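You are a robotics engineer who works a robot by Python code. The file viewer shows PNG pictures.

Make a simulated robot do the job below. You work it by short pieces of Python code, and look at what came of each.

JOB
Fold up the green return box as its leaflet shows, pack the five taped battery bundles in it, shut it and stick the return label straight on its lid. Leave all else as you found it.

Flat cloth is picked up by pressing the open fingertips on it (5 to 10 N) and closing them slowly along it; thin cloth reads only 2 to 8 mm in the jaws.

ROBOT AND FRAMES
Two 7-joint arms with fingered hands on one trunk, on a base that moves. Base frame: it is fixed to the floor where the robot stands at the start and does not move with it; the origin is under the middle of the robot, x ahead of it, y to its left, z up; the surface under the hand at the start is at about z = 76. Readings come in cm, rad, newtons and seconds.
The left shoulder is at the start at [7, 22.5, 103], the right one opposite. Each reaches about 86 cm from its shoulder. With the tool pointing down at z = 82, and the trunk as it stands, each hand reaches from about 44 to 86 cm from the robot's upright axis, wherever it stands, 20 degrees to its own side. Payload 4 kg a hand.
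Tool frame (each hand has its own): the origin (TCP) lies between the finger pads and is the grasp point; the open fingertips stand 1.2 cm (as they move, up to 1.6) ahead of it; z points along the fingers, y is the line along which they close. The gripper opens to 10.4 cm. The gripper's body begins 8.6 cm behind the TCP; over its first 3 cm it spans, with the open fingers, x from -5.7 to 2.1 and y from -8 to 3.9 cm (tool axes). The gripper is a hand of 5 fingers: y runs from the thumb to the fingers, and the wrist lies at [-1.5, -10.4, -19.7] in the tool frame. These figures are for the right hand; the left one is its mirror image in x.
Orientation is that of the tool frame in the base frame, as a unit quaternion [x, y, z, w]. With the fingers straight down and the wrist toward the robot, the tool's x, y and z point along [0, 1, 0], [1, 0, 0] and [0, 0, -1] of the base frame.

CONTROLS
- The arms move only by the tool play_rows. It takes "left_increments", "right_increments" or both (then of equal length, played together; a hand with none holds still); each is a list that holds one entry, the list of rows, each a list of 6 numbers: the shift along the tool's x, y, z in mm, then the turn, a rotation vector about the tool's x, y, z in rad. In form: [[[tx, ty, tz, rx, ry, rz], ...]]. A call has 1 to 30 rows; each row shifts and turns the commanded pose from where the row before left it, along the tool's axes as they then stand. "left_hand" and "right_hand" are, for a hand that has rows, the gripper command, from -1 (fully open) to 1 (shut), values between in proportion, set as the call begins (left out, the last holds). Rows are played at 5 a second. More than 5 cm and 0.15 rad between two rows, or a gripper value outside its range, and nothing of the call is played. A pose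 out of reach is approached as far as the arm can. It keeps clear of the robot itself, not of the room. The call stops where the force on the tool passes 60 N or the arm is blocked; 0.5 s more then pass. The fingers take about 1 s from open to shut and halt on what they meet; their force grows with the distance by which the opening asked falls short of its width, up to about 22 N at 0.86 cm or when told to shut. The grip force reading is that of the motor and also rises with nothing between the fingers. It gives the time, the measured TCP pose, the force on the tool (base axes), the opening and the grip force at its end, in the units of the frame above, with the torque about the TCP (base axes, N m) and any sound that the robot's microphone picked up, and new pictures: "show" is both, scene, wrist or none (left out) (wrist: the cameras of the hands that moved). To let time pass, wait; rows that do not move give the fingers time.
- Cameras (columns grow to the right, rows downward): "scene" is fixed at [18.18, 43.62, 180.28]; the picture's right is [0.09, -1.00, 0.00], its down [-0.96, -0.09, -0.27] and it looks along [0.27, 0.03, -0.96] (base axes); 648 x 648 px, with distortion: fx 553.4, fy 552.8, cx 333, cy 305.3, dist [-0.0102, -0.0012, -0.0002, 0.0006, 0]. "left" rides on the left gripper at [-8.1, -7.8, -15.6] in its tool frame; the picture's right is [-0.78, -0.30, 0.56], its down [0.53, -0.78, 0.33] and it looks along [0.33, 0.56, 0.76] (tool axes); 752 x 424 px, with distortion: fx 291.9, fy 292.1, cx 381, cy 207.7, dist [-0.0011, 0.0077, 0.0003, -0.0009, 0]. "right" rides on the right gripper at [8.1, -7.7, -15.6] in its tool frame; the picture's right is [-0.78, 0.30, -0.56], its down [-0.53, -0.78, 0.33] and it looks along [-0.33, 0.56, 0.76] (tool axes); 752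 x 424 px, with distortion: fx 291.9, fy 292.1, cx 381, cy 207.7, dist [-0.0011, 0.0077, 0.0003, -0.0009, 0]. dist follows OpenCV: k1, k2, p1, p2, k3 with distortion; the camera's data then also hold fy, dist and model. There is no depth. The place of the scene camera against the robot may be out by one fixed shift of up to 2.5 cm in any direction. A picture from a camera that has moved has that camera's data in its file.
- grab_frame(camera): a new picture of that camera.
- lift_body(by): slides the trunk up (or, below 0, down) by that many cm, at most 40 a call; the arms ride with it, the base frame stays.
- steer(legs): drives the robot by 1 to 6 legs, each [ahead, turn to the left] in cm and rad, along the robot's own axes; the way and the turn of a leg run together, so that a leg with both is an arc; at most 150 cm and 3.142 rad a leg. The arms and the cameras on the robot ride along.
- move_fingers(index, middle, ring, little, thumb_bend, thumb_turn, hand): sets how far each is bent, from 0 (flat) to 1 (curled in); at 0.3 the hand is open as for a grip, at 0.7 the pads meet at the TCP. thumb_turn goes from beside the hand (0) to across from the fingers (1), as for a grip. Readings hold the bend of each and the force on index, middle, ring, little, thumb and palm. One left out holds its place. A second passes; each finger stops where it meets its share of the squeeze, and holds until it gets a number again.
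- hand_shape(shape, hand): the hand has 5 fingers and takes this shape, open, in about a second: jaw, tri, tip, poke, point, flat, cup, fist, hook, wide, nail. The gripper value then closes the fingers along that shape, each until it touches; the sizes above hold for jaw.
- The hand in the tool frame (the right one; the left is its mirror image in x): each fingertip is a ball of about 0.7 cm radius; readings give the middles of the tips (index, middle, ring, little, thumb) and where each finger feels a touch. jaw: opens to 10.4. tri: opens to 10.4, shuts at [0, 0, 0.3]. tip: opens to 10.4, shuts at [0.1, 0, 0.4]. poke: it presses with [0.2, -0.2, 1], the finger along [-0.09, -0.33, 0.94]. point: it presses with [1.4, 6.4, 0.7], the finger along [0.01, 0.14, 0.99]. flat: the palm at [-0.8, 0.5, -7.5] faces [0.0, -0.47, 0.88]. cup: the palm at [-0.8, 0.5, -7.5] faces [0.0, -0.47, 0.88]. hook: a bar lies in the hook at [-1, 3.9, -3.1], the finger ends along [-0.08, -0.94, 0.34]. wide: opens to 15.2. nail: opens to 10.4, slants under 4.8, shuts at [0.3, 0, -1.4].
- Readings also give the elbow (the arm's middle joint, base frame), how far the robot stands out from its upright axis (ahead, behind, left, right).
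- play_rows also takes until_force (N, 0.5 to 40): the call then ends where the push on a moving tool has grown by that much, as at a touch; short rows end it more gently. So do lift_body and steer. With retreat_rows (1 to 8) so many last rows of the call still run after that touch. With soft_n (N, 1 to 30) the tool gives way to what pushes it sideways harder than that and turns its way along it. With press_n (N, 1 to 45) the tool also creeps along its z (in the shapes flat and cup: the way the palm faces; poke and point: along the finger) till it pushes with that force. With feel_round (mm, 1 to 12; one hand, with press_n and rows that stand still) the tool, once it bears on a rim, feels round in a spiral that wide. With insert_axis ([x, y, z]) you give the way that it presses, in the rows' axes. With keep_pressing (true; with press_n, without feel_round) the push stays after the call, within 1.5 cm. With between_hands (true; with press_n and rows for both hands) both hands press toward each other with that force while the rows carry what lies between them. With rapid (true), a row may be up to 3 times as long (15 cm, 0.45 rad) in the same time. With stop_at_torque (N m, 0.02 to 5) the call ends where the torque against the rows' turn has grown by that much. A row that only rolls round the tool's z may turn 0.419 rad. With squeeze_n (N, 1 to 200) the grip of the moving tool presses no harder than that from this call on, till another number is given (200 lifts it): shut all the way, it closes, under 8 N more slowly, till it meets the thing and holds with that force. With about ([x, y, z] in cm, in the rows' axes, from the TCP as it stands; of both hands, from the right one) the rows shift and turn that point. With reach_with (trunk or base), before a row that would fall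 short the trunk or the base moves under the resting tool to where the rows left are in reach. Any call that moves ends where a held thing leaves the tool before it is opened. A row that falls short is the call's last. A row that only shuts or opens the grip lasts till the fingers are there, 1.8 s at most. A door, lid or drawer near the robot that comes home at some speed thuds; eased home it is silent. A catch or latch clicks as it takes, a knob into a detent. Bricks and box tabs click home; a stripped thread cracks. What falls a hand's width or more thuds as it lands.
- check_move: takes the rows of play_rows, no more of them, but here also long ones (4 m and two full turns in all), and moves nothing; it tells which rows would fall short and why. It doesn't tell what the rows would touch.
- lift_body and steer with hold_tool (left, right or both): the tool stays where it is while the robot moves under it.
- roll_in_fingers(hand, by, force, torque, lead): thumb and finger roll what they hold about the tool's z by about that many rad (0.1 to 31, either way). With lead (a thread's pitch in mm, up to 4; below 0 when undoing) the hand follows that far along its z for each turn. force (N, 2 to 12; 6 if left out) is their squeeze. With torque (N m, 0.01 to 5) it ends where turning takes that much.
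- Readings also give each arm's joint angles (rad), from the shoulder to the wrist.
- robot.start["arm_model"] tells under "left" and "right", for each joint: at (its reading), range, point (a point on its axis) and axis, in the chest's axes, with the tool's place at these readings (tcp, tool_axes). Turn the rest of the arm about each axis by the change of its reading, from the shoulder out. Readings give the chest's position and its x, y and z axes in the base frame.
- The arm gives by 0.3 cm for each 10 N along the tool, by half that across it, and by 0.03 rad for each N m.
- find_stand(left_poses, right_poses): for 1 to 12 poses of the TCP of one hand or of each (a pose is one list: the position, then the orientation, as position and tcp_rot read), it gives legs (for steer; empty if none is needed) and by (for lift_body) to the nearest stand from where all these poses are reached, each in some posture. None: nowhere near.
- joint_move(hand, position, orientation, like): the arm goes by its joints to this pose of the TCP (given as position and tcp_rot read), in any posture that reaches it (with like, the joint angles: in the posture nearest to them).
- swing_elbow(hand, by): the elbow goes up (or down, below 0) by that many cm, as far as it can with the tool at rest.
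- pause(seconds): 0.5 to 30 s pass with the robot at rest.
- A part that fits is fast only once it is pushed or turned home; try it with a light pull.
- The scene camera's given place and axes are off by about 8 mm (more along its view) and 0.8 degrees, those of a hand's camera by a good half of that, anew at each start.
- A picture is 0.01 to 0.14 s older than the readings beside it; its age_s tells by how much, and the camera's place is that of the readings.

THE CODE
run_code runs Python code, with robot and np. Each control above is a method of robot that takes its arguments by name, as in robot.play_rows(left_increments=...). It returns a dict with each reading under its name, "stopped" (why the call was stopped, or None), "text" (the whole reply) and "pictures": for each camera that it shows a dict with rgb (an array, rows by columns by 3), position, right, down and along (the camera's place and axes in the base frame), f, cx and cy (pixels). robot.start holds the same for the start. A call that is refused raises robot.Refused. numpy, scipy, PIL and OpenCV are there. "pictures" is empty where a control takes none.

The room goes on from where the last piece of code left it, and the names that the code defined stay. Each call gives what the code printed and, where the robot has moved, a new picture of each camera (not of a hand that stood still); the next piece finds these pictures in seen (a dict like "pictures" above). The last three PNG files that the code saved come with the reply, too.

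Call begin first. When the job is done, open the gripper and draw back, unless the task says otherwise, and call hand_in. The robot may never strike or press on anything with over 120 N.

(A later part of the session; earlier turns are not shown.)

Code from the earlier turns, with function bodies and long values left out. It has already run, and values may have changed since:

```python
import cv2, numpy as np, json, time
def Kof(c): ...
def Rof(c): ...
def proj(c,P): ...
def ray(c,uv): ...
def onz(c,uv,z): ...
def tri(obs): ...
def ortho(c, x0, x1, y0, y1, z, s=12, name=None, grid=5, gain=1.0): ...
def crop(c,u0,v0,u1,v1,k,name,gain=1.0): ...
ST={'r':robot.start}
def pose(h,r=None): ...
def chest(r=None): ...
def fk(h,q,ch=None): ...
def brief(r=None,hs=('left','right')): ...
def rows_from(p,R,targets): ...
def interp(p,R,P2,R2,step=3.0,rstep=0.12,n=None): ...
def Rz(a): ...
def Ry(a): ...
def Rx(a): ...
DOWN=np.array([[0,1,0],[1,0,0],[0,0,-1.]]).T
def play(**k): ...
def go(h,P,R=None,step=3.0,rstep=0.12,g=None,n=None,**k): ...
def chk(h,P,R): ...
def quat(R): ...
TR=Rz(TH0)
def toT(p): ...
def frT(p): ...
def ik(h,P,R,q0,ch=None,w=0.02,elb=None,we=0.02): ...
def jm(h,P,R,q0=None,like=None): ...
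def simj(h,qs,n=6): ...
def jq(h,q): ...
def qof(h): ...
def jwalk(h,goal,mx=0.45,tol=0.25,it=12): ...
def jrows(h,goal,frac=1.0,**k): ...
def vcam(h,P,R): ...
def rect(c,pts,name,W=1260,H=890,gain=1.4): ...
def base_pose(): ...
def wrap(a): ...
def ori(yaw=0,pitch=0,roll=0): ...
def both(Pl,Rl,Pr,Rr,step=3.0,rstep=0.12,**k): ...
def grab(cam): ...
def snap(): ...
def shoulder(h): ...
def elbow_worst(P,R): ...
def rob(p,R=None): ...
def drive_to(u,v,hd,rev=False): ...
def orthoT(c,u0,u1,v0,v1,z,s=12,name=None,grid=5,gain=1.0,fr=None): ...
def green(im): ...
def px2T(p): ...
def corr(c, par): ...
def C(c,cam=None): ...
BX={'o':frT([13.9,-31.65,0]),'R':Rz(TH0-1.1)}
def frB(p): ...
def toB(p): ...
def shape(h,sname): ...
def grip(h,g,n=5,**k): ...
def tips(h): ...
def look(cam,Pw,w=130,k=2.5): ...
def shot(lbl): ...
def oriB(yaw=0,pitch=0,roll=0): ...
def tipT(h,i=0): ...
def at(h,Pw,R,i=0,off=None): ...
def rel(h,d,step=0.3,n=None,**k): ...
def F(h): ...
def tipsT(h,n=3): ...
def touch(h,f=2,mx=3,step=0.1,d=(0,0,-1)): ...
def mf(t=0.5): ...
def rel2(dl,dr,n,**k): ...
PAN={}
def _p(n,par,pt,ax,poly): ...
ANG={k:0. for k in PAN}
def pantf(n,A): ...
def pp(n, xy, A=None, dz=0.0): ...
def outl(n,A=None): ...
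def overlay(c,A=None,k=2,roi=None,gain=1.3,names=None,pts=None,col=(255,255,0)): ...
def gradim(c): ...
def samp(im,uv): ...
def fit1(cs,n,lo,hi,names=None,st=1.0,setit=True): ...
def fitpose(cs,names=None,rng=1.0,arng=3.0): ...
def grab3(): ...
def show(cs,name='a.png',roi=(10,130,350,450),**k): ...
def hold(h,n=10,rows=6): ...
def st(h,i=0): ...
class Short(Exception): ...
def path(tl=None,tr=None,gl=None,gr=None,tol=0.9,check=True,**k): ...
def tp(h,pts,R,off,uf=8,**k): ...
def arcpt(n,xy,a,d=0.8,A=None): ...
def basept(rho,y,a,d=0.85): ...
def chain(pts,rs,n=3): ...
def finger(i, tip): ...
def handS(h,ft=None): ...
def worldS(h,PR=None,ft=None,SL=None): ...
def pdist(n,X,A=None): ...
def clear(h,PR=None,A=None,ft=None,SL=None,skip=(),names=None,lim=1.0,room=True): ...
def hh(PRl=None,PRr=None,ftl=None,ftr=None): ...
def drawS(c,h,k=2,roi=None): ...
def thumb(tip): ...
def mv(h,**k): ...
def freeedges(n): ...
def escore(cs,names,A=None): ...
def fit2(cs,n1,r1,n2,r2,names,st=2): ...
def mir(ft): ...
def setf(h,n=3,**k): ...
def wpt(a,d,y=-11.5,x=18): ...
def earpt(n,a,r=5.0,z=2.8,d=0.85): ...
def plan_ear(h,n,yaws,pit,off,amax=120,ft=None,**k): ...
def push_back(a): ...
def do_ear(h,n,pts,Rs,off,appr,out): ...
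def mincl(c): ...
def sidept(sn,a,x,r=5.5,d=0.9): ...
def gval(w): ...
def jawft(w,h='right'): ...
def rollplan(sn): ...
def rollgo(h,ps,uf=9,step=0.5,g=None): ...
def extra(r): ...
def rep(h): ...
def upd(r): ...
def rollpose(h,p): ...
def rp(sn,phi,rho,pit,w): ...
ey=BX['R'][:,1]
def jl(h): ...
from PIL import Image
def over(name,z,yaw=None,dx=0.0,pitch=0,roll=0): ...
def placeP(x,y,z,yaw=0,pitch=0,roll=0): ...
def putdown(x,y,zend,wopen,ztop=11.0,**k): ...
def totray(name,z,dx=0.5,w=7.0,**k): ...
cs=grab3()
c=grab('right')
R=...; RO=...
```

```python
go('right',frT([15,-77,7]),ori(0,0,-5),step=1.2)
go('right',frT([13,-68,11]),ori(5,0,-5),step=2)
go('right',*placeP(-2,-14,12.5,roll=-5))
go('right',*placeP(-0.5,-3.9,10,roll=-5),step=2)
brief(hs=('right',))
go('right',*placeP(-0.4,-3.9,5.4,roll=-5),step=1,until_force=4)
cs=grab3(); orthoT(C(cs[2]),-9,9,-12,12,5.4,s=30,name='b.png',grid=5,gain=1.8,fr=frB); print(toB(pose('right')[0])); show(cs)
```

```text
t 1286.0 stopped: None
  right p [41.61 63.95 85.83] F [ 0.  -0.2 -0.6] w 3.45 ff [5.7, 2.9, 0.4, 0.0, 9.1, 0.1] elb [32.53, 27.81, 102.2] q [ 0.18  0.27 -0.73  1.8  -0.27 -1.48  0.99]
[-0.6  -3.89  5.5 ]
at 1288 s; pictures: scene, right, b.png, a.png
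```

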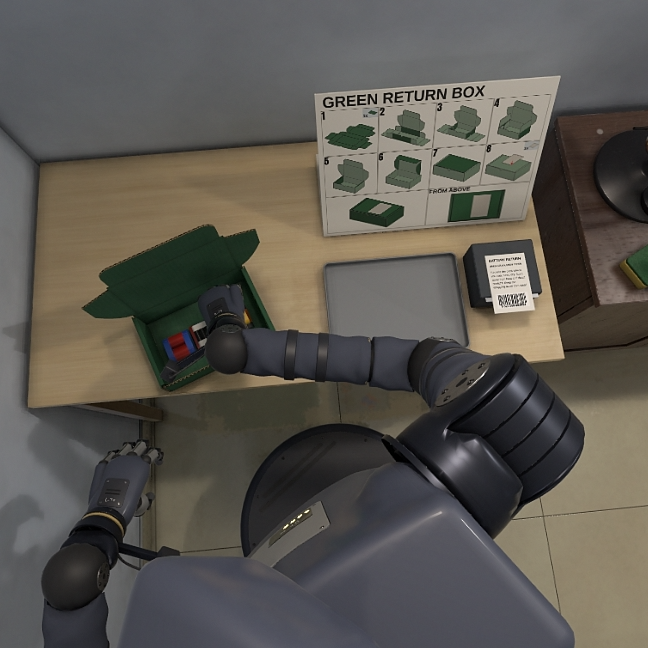

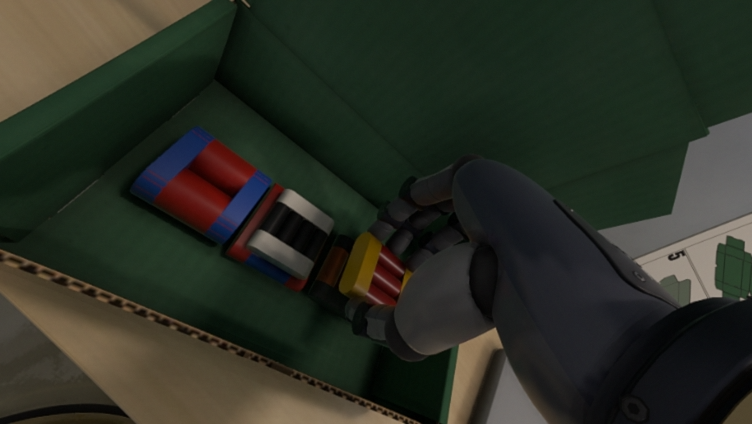

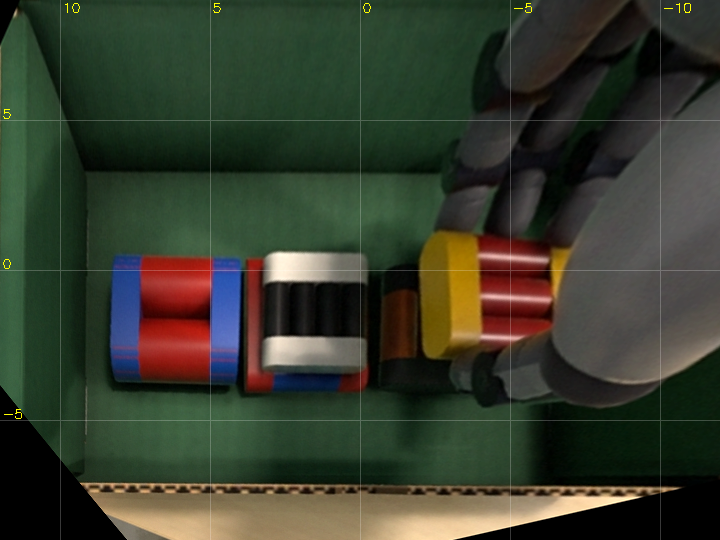

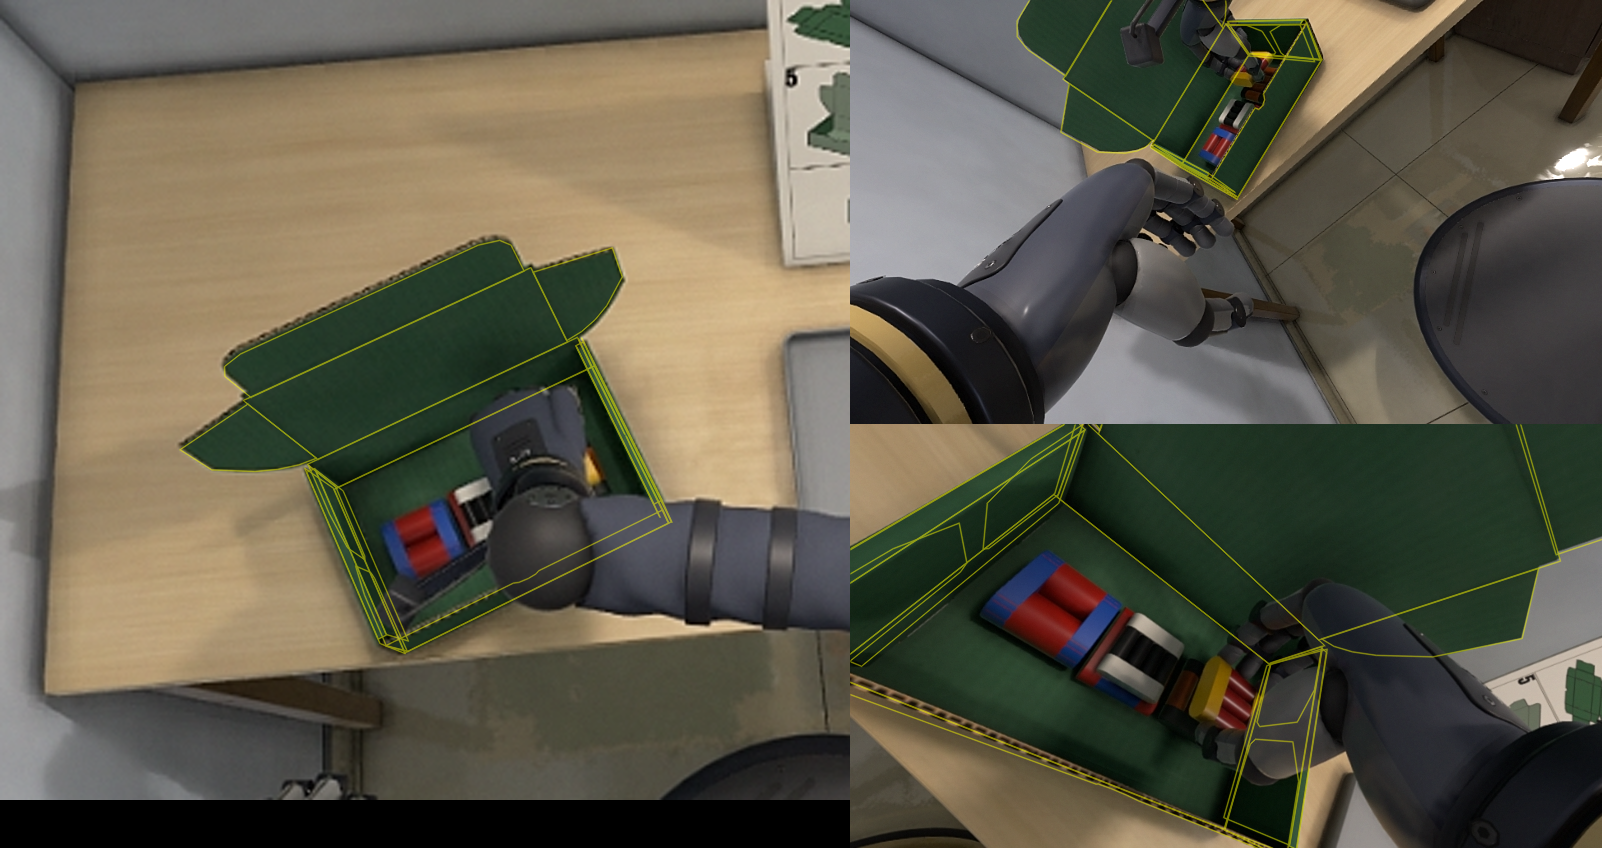

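```python
go('right',*placeP(-0.2,-3.7,5.0,roll=-10),step=0.5,until_force=4)
r=go('right',*placeP(-0.2,-3.7,2.6,roll=-10),step=0.12,until_force=3.5); print(toB(pose('right')[0]),F('right'))
c=grab('right'); Image.fromarray(c['rgb'][150:400,220:520]).resize((1200,1000),Image.LANCZOS).save('c.png')
```

```text
FORCE STOP stopped in row 17 (right hand): the forc [0.6 0.  0.2] [-0.5 -0.9  3.7]
[-0.21 -3.69  3.46] [-0.5 -0.9  3.7]
at 1293 s; pictures: scene, right, c.png
```

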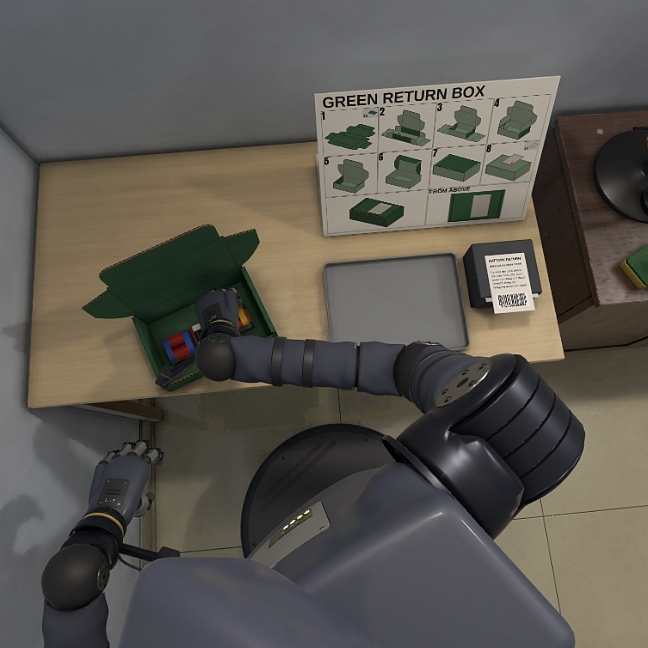

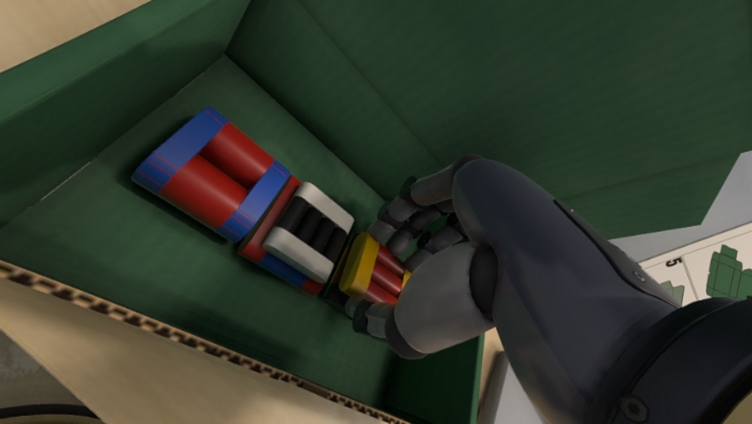

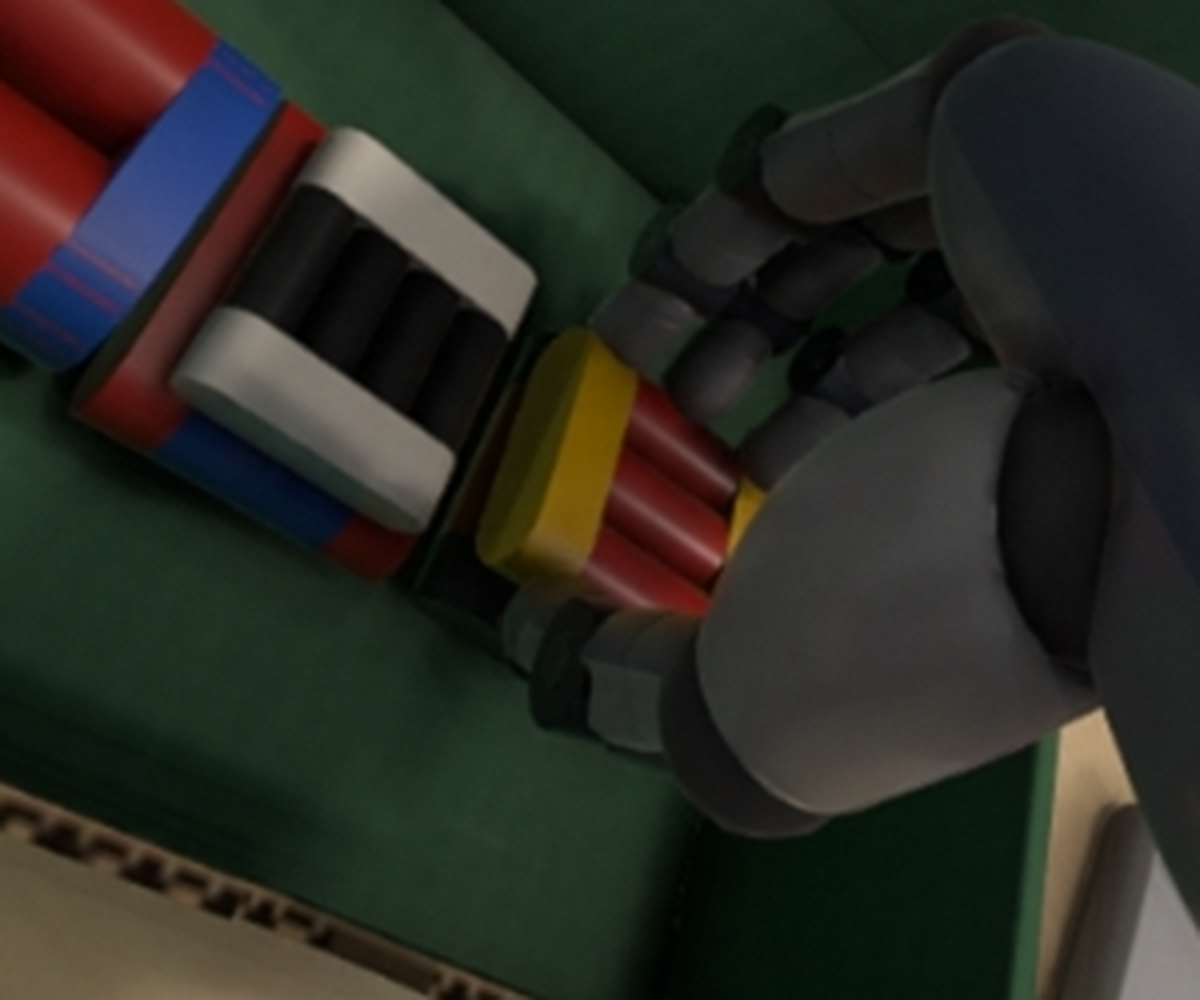

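```python
grip('right',gval(5.6),n=5)
go('right',*placeP(-0.2,-3.6,6,roll=-10),step=0.5,until_force=4)
go('right',*placeP(-1,-4,11.5,roll=-5),step=1.5)
go('right',*placeP(-3,-9,13),step=2)
cs=grab3(); orthoT(C(cs[2]),-9,9,-12,12,3.0,s=30,name='b.png',grid=5,gain=1.8,fr=frB); show(cs)
```

```text
at 1299 s; pictures: scene, right, b.png, a.png
```

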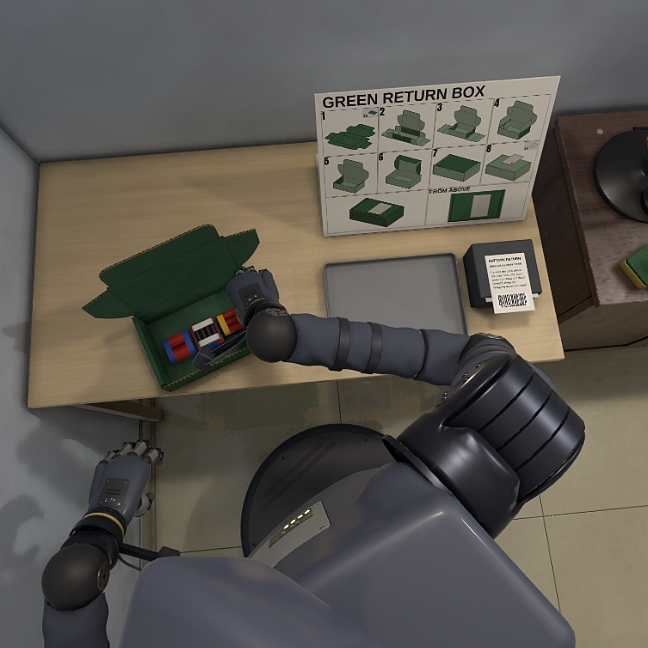

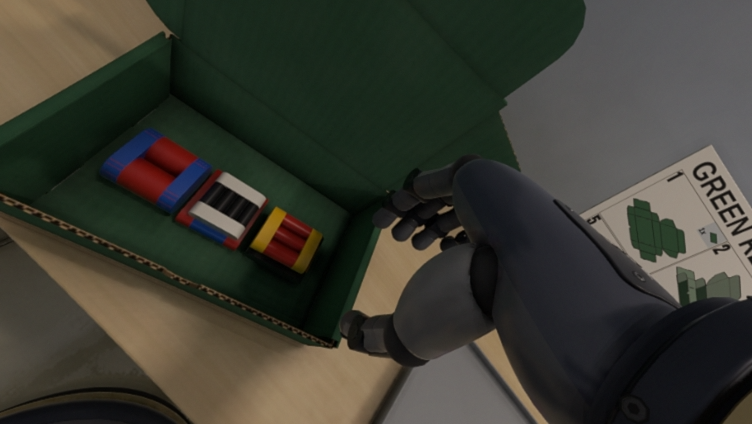

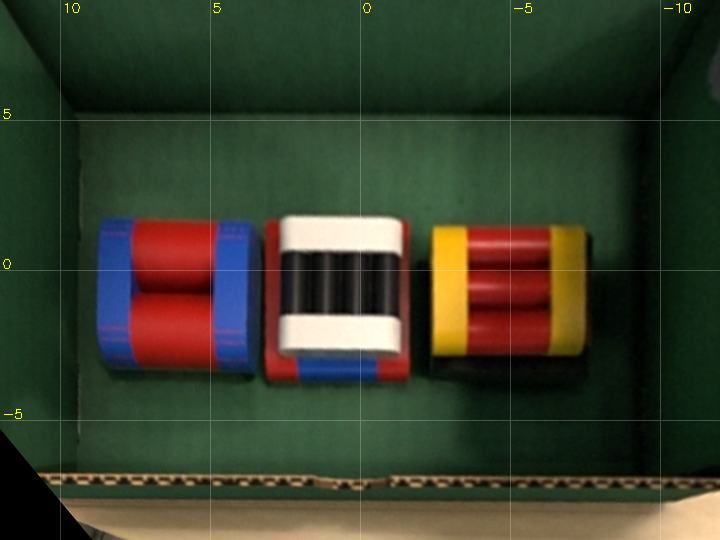

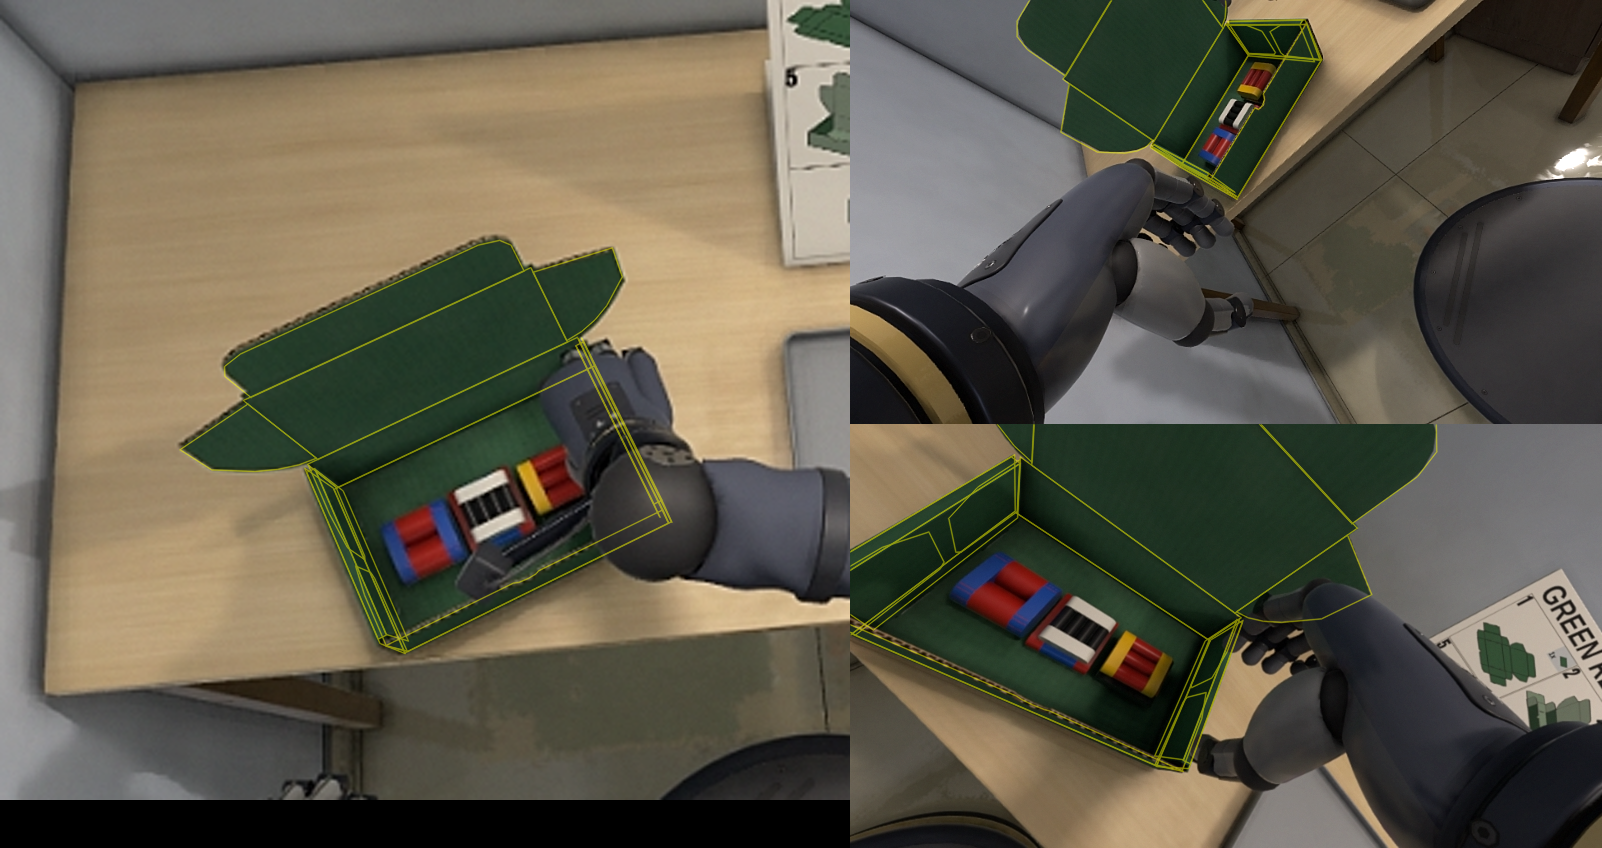

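```python
np.set_printoptions(precision=2,suppress=True,linewidth=150)
for n in ['lid','tuck','wingR','back','front','inR','spR']:
    print(n,PAN[n])
print(toB(outl('wingR')) if True else '')
S=handS('right',jawft(0.5)); print(type(S),len(S))
try:
    for s_ in S: print(s_)
except Exception as e: print(e)
AMr=robot.start['arm_model']['right']
print([ (j['range']) for j in AMr['joints']] if 'joints' in AMr else AMr.keys())
```

```text
lid ('back', array([13.7 ,  0.  ,  0.15]), array([ 0., -1.,  0.]), array([[ 13.7 , -10.2 ,   0.15],
       [ 27.65, -10.2 ,   0.15],
       [ 27.65,  10.2 ,   0.15],
       [ 13.7 ,  10.2 ,   0.15]]))
tuck ('lid', array([27.6 ,  0.  ,  0.15]), array([ 0., -1.,  0.]), array([[27.6 , -9.7 ,  0.15],
       [31.7 , -9.7 ,  0.15],
       [32.9 , -9.2 ,  0.15],
       [33.5 , -7.9 ,  0.15],
       [33.5 ,  7.9 ,  0.15],
       [32.9 ,  9.2 ,  0.15],
       [31.7 ,  9.7 ,  0.15],
       [27.6 ,  9.7 ,  0.15]]))
wingR ('lid', array([  0.  , -10.2 ,   0.15]), array([-1.,  0.,  0.]), array([[ 14.  , -10.2 ,   0.15],
       [ 14.3 , -11.5 ,   0.15],
       [ 15.2 , -12.8 ,   0.15],
       [ 16.6 , -14.  ,   0.15],
       [ 20.  , -15.8 ,   0.15],
       [ 25.  , -15.8 ,   0.15],
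       [ 26.9 , -10.2 ,   0.15]]))
back ('base', array([7.2 , 0.  , 0.15]), array([ 0., -1.,  0.]), array([[  7.2 , -11.05,   0.15],
       [ 13.7 , -11.05,   0.15],
       [ 13.7 ,  11.05,   0.15],
       [  7.2 ,  11.05,   0.15]]))
front ('base', array([-7.2 ,  0.  ,  0.15]), array([0., 1., 0.]), array([[ -7.2 , -11.05,   0.15],
       [-13.6 , -11.05,   0.15],
       [-13.6 ,  -1.  ,   0.15],
       [-12.9 ,  -0.7 ,   0.15],
       [-12.6 ,   0.  ,   0.15],
       [-12.9 ,   0.7 ,   0.15],
       [-13.6 ,   1.  ,   0.15],
       [-13.6 ,  11.05,   0.15],
       [ -7.2 ,  11.05,   0.15]]))
inR ('spR', array([  0.  , -18.55,   0.15]), array([-1.,  0.,  0.]), array([[ -6.85, -18.55,   0.15],
       [ -6.55, -24.85,   0.15],
       [  6.65, -24.85,   0.15],
       [  6.9 , -18.55,   0.15]]))
spR ('sideR', array([  0.  , -17.9 ,   0.15]), array([-1.,  0.,  0.]), array([[ -6.9 , -17.9 ,   0.15],
       [ -6.9 , -18.55,   0.15],
       [  6.95, -18.55,   0.15],
       [  6.95, -17.9 ,   0.15]]))
[[-68.11 -49.25 -69.06]
 [-68.76 -50.37 -68.76]
 [-69.39 -51.51 -67.86]
 [-69.96 -52.57 -66.46]
 [-70.77 -54.18 -63.07]
 [-70.62 -54.27 -58.07]
 [-67.72 -49.48 -56.17]]
<class 'tuple'> 2
[[  0.8    2.9   -7.6    1.1 ]
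 [  0.76   2.94  -6.1    1.07]
 [  0.73   2.99  -4.6    1.03]
 [  0.69   3.03  -3.09   1.  ]
 [  0.67   2.69  -2.34   0.95]
 [  0.65   2.34  -1.58   0.9 ]
 [  0.63   1.99  -0.82   0.85]
 [  0.62   1.64  -0.41   0.8 ]
 [  0.61   1.3   -0.01   0.75]
 [  0.6    0.95   0.4    0.7 ]
 [ -1.2    3.3   -7.4    1.1 ]
 [ -1.18   3.4   -5.86   1.07]
 [ -1.16   3.51  -4.32   1.03]
 [ -1.15   3.61  -2.78   1.  ]
 [ -1.14   3.16  -2.05   0.95]
 [ -1.12   2.71  -1.32   0.9 ]
 [ -1.11   2.26  -0.59   0.85]
 [ -1.11   1.83  -0.26   0.8 ]
 [ -1.1    1.39   0.07   0.75]
 [ -1.1    0.95   0.4    0.7 ]
 [ -3.1    2.9   -7.6    1.1 ]
 [ -3.04   3.11  -6.11   1.07]
 [ -2.97   3.31  -4.63   1.03]
 [ -2.91   3.52  -3.14   1.  ]
 [ -2.87   3.1   -2.42   0.95]
 [ -2.84   2.69  -1.69   0.9 ]
 [ -2.8    2.27  -0.97   0.85]
 [ -2.79   1.85  -0.65   0.8 ]
 [ -2.77   1.42  -0.32   0.75]
 [ -2.75   1.    -0.     0.7 ]
 [ -4.8    2.    -8.     1.1 ]
 [ -4.7    2.31  -6.74   1.07]
 [ -4.6    2.61  -5.49   1.03]
 [ -4.5    2.92  -4.23   1.  ]
 [ -4.44   2.65  -3.57   0.95]
 [ -4.39   2.38  -2.9    0.9 ]
 [ -4.33   2.12  -2.24   0.85]
 [ -4.3    1.8   -1.9    0.8 ]
 [ -4.28   1.49  -1.57   0.75]
 [ -4.25   1.17  -1.23   0.7 ]
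 [  0.3   -1.8   -9.     1.7 ]
 [  0.38  -2.2   -7.66   1.55]
 [  0.47  -2.59  -6.32   1.4 ]
 [  0.55  -2.99  -4.98   1.25]
 [  0.55  -3.01  -3.86   1.18]
 [  0.54  -3.03  -2.74   1.12]
 [  0.53  -3.05  -1.62   1.05]
 [  0.35  -2.38  -1.     0.95]
 [  0.18  -1.72  -0.37   0.85]
 [  0.    -1.05   0.25   0.75]
 [ -4.     1.3   -8.9    1.8 ]
 [ -3.75  -0.17 -10.03   1.9 ]
 [ -3.5   -1.65 -11.15   2.  ]
 [ -3.25  -3.12 -12.28   2.1 ]
 [ -3.    -4.6  -13.4    2.2 ]
 [ -1.7    1.3   -8.9    1.8 ]
 [ -1.65  -0.17 -10.03   1.9 ]
 [ -1.6   -1.65 -11.15   2.  ]
 [ -1.55  -3.12 -12.28   2.1 ]
 [ -1.5   -4.6  -13.4    2.2 ]
 [  0.4    1.3   -8.9    1.8 ]
 [  0.3   -0.17 -10.03   1.9 ]
 [  0.2   -1.65 -11.15   2.  ]
 [  0.1   -3.12 -12.28   2.1 ]
 [  0.    -4.6  -13.4    2.2 ]
 [ -1.5   -6.6  -14.8    3.6 ]
 [ -1.5   -8.5  -17.25   4.  ]
 [ -1.5  -10.4  -19.7    4.4 ]
 [  2.    -8.6  -17.2    1.  ]
 [  4.2   -8.53 -16.87   1.  ]
 [  6.4   -8.47 -16.53   1.  ]
 [  8.6   -8.4  -16.2    1.  ]
 [  8.7   -8.4  -16.2    2.  ]]
['index' 'index' 'index' 'index' 'index' 'index' 'index' 'index' 'indextip' 'indextip' 'middle' 'middle' 'middle' 'middle' 'middle' 'middle' 'middle'
 'middle' 'middletip' 'middletip' 'ring' 'ring' 'ring' 'ring' 'ring' 'ring' 'ring' 'ring' 'ringtip' 'ringtip' 'little' 'little' 'little' 'little'
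 'little' 'little' 'little' 'little' 'littletip' 'littletip' 'thumb' 'thumb' 'thumb' 'thumb' 'thumb' 'thumb' 'thumb' 'thumb' 'thumbtip' 'thumbtip'
 'palm' 'palm' 'palm' 'palm' 'palm' 'palm' 'palm' 'palm' 'palm' 'palm' 'palm' 'palm' 'palm' 'palm' 'palm' 'wrist' 'wrist' 'wrist' 'cam' 'cam' 'cam'
 'cam' 'cam']
dict_keys(['at', 'range', 'point', 'axis', 'slides', 'tcp', 'tool_axes'])
at 1299 s; pictures: none, as the robot has not moved
```

```python
print(AMr['range'])
def wingpose(sd,th,d=2.2,zf=23.0,pitch=-15,lean=15,lead=8,A=None):
    # sd=-1 right, +1 left ; th = wing angle ; TCP on wing plane at distance d from crease
    A=dict(ANG if A is None else A); n='wingR' if sd<0 else 'wingL'; A[n]=th
    P=pp(n,[zf,sd*(10.2+d)],A)
    R=BX['R']@Rz(sd*(th+lead))@Rx(-sd*lean)@Ry(-pitch)@DOWN
    return np.array(P).reshape(3),R,A
P,R,A=wingpose(-1,0); print(P, toB(frB(P)) , R[:,2]@ey)
```

```text
[[-1.15192, 2.96706], [-0.40143, 2.56563], [-2.56563, 2.56563], [0.03491, 2.51327], [-2.86234, 2.86234], [-2.00713, 2.00713], [-3.00197, 3.00197]]
[  7.86 -12.4   15.94] [  7.86 -12.4   15.94] 0.28358766627983334
at 1299 s; pictures: none, as the robot has not moved
```

```python
for pitch,lean,d in [(0,10,2.2),(-15,10,2.2),(-15,20,2.2),(-25,20,2.2),(-25,20,1.8),(-15,30,2.0),(-25,30,2.0),(0,30,2.0)]:
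    out=[]
    for th in (0,30,60,90,105,122):
        P,R,A=wingpose(-1,th,d=d,pitch=pitch,lean=lean)
        cl=clear('right',(frB(P),R),A,ft=jawft(0.5),names=['lid','tuck'],lim=3)
        cw=clear('right',(frB(P),R),A,ft=jawft(0.5),names=['wingR'],skip=('indextip','middletip','ringtip','thumbtip','littletip'),lim=3)
        m=min(cl.values()) if cl else (9,'')
        out.append('%d:%.1f %s/%.1f %s'%(th,m[0],m[1][:5],*(min(cw.values()) if cw else (9,''))))
    print(pitch,lean,d,' | '.join(out))
```

```text
0 10 2.2 0:1.1 index/0.5 ring | 30:1.1 index/0.5 ring | 60:1.1 index/0.5 ring | 90:0.4 thumb/0.5 ring | 105:-0.4 thumb/0.5 ring | 122:-1.2 thumb/0.5 ring
-15 10 2.2 0:1.0 index/0.6 ring | 30:1.0 index/0.6 ring | 60:1.0 index/0.6 ring | 90:0.6 thumb/0.6 ring | 105:-0.1 thumb/0.6 ring | 122:-1.0 thumb/0.6 ring
-15 20 2.2 0:0.9 index/0.6 ring | 30:0.9 index/0.6 ring | 60:0.9 index/0.6 ring | 90:0.9 index/0.6 ring | 105:0.3 thumb/0.6 ring | 122:-0.6 thumb/0.6 ring
-25 20 2.2 0:0.8 index/0.7 thumb | 30:0.8 index/0.6 thumb | 60:0.8 index/0.6 thumb | 90:0.8 index/0.6 thumb | 105:0.6 thumb/0.5 thumb | 122:-0.2 thumb/0.5 thumb
-25 20 1.8 0:0.5 index/0.6 thumb | 30:0.5 index/0.6 thumb | 60:0.5 index/0.6 thumb | 90:0.5 index/0.5 thumb | 105:0.2 thumb/0.5 thumb | 122:-0.6 thumb/0.5 thumb
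-15 30 2.0 0:0.7 index/0.7 ring | 30:0.7 index/0.7 ring | 60:0.7 index/0.7 ring | 90:0.7 index/0.6 ring | 105:0.5 thumb/0.6 ring | 122:-0.5 thumb/0.6 ring
-25 30 2.0 0:0.6 index/0.7 ring | 30:0.6 index/0.7 ring | 60:0.6 index/0.7 thumb | 90:0.6 index/0.6 thumb | 105:0.6 index/0.6 thumb | 122:-0.0 thumb/0.6 thumb
0 30 2.0 0:0.9 index/0.5 ring | 30:0.9 index/0.5 ring | 60:0.9 index/0.5 ring | 90:0.8 thumb/0.5 ring | 105:-0.1 thumb/0.5 ring | 122:-1.1 thumb/0.5 ring
at 1299 s; pictures: none, as the robot has not moved
```

```python
WK=dict(d=2.2,pitch=-25,lean=28)
P,R,A=wingpose(-1,0,**WK)
go('right',frB([-3,-16,20]),oriB(0,-10,10),g=gval(3.6))
go('right',frB(P+[-0.3,-2.5,8]),R)
jl('right')
T=interp(*pose('right'),frB(P),R,step=3)
for th in range(6,127,6):
    p_,R_,_=wingpose(-1,th,**WK); T.append((frB(p_),R_))
print(len(T), robot.check_move(right_increments=[rows_from(*pose('right'),T)])['text'])
cs=grab3(); show(cs)
```

```text
right [ 0.32  0.58 -0.12  1.78  0.9  -1.52  0.74] elbT [  4.92 -80.58  31.56]
24 every row is in reach
right fingertips at the last pose, as now bent (base frame): [[50.4, 60.6, 91.1], [48.9, 61.0, 90.3], [47.2, 61.1, 89.8], [45.3, 60.8, 89.9], [49.8, 65.4, 92.7]]
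at 1302 s; pictures: scene, right, a.png
```

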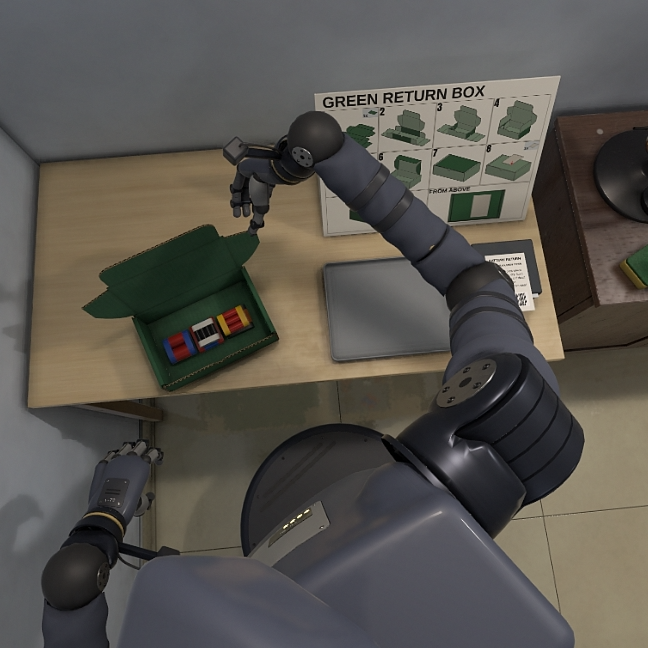

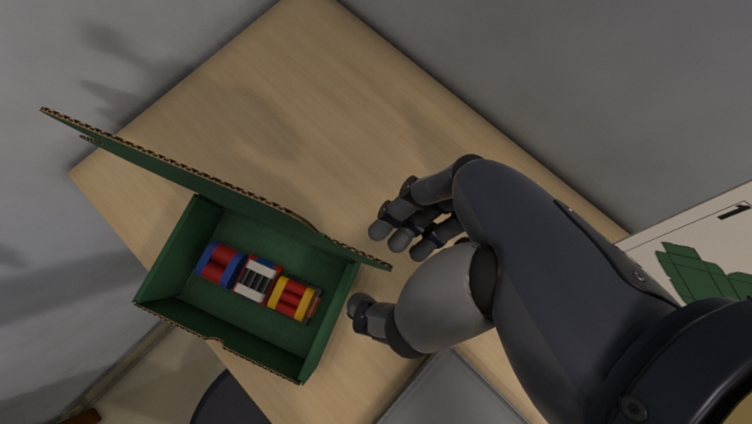

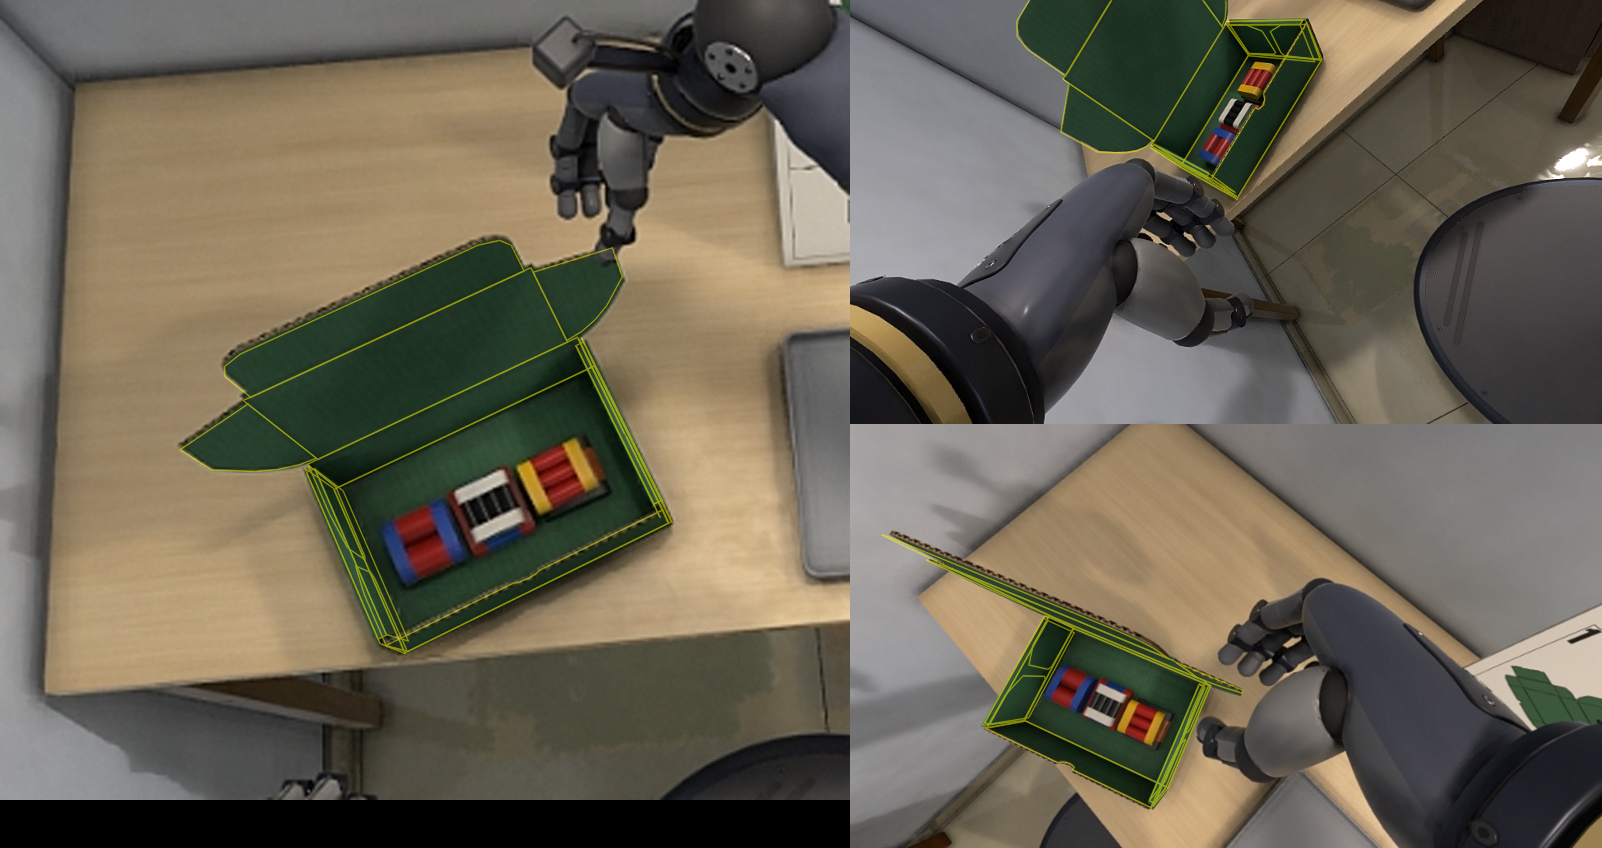

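```python
print(clear('left',(frB([-0.35,4.0,1.5]),oriB(0,0)),ft=jawft(6.8,'left'),lim=1.5))
go('left',frB([-12,8,16]),oriB(-10,0),g=gval(6.8))
go('left',frB([-0.8,4.0,11]),oriB(0,0),step=2); jl('left')
go('left',frB([-0.35,4.0,4.5]),oriB(0,0),step=1,until_force=4)
print(toB(tips('left')))
cs=grab3(); show(cs); orthoT(C(cs[1]),-9,9,-12,12,2.6,s=30,name='b.png',grid=5,gain=1.8,fr=frB);
```

```text
{'base': (0.1, 'indextip'), 'front': (0.6, 'thumb'), 'back': (1.0, 'middle'), 'beL': (1.4, 'little'), 'spL': (1.0, 'little'), 'inL': (1.0, 'little'), 'table': (0.4, 'indextip')}
left [ 0.32  0.07 -0.85  1.62 -0.08 -1.24  0.64] elbT [-31.15 -28.19  26.39]
[[ 3.72  3.48  4.08]
 [ 3.78  5.09  4.06]
 [ 3.85  6.78  4.47]
 [ 3.69  8.17  5.68]
 [-4.54  4.04  4.13]]
at 1309 s; pictures: scene, left, a.png, b.png
```

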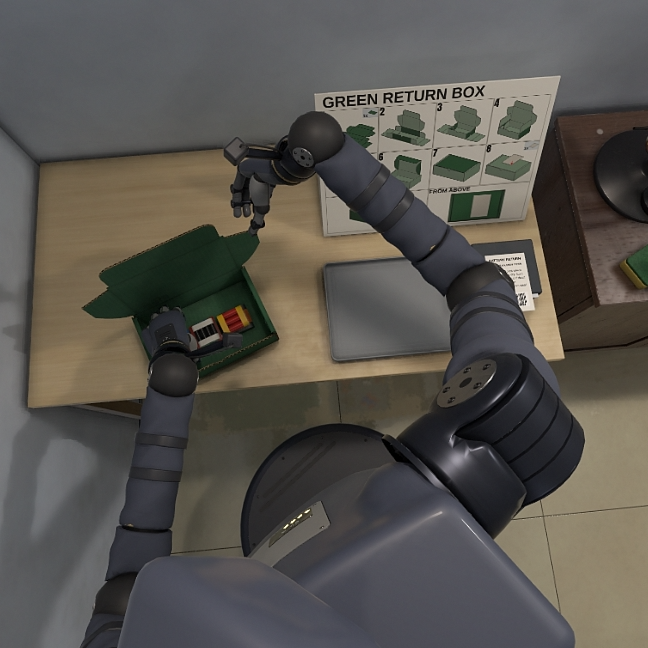

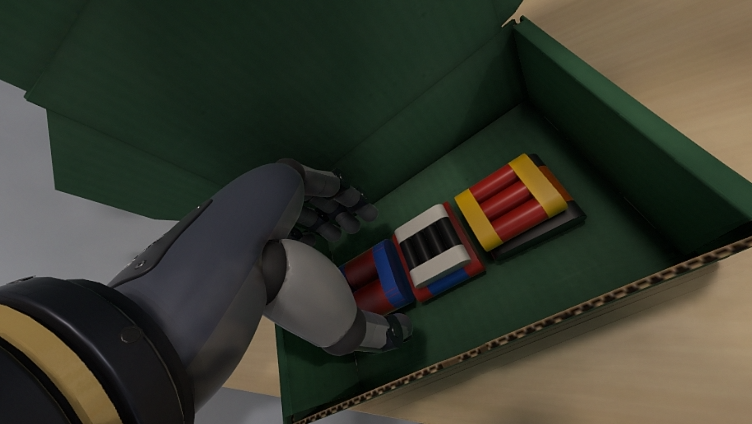

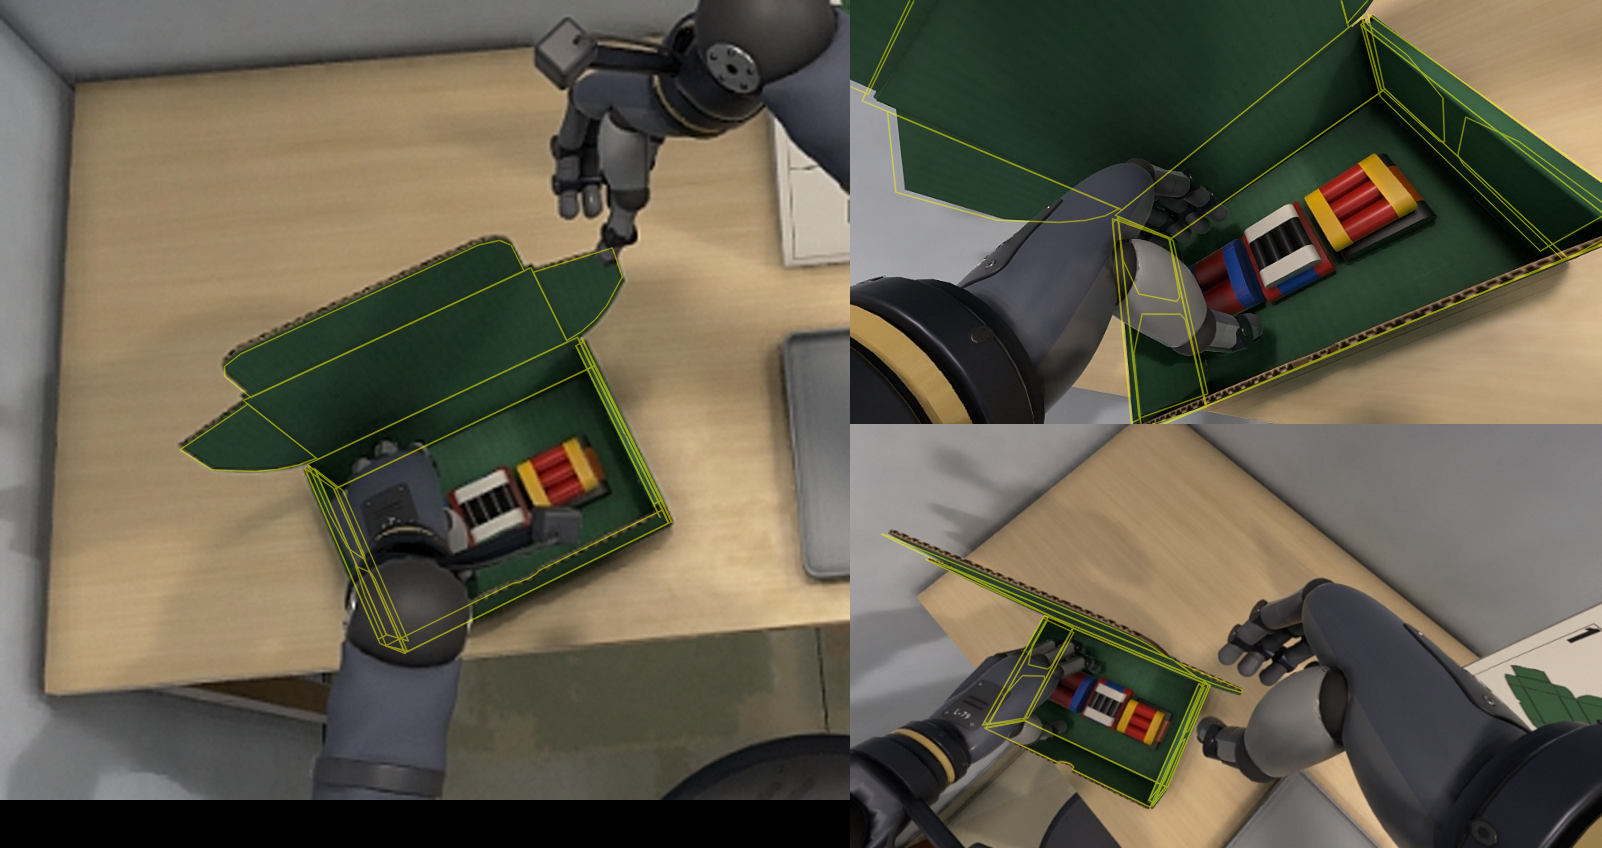

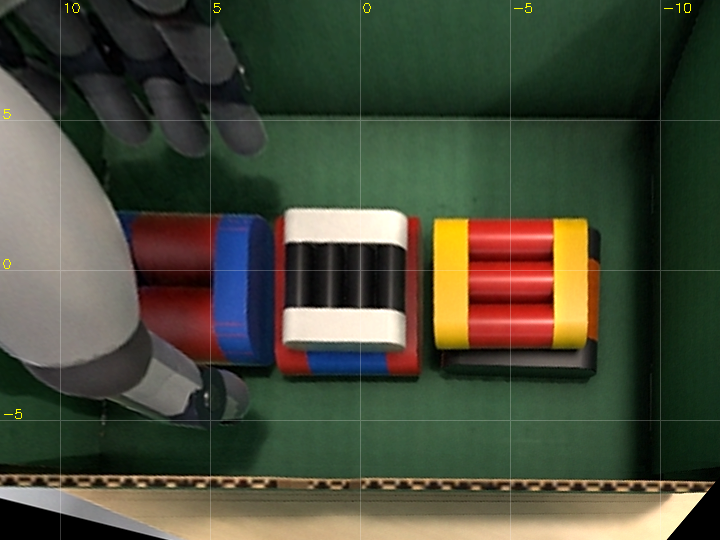

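```python
go('left',frB([-0.35,4.0,2.0]),oriB(0,0),step=0.5,until_force=3)
touch('left',3,mx=1.0); hold('left',14); print(toB(tips('left')))
P,R,A=wingpose(-1,0,**WK)
go('right',frB(P+[0,-1.0,4]),R,step=1,until_force=3)
go('right',frB(P),R,step=0.6,until_force=3)
print(toB(tips('right')),F('right'))
cs=grab3(); show(cs)
```

```text
hold left None [-2.   1.5 14. ] [0.0, 8.2, 0.1, 0.0, 5.7, 0.0]
[[ 3.9   3.6   1.08]
 [ 3.84  5.24  1.07]
 [ 4.01  6.83  1.51]
 [ 3.83  8.22  2.71]
 [-4.46  4.15  1.16]]
[[  9.96 -11.72  14.93]
 [  9.86 -13.14  14.17]
 [  9.93 -14.84  13.63]
 [ 10.35 -16.68  13.81]
 [  5.34 -12.58  16.68]] [ 0.8 -0.2  0.2]
at 1319 s; pictures: scene, right, left, a.png
```

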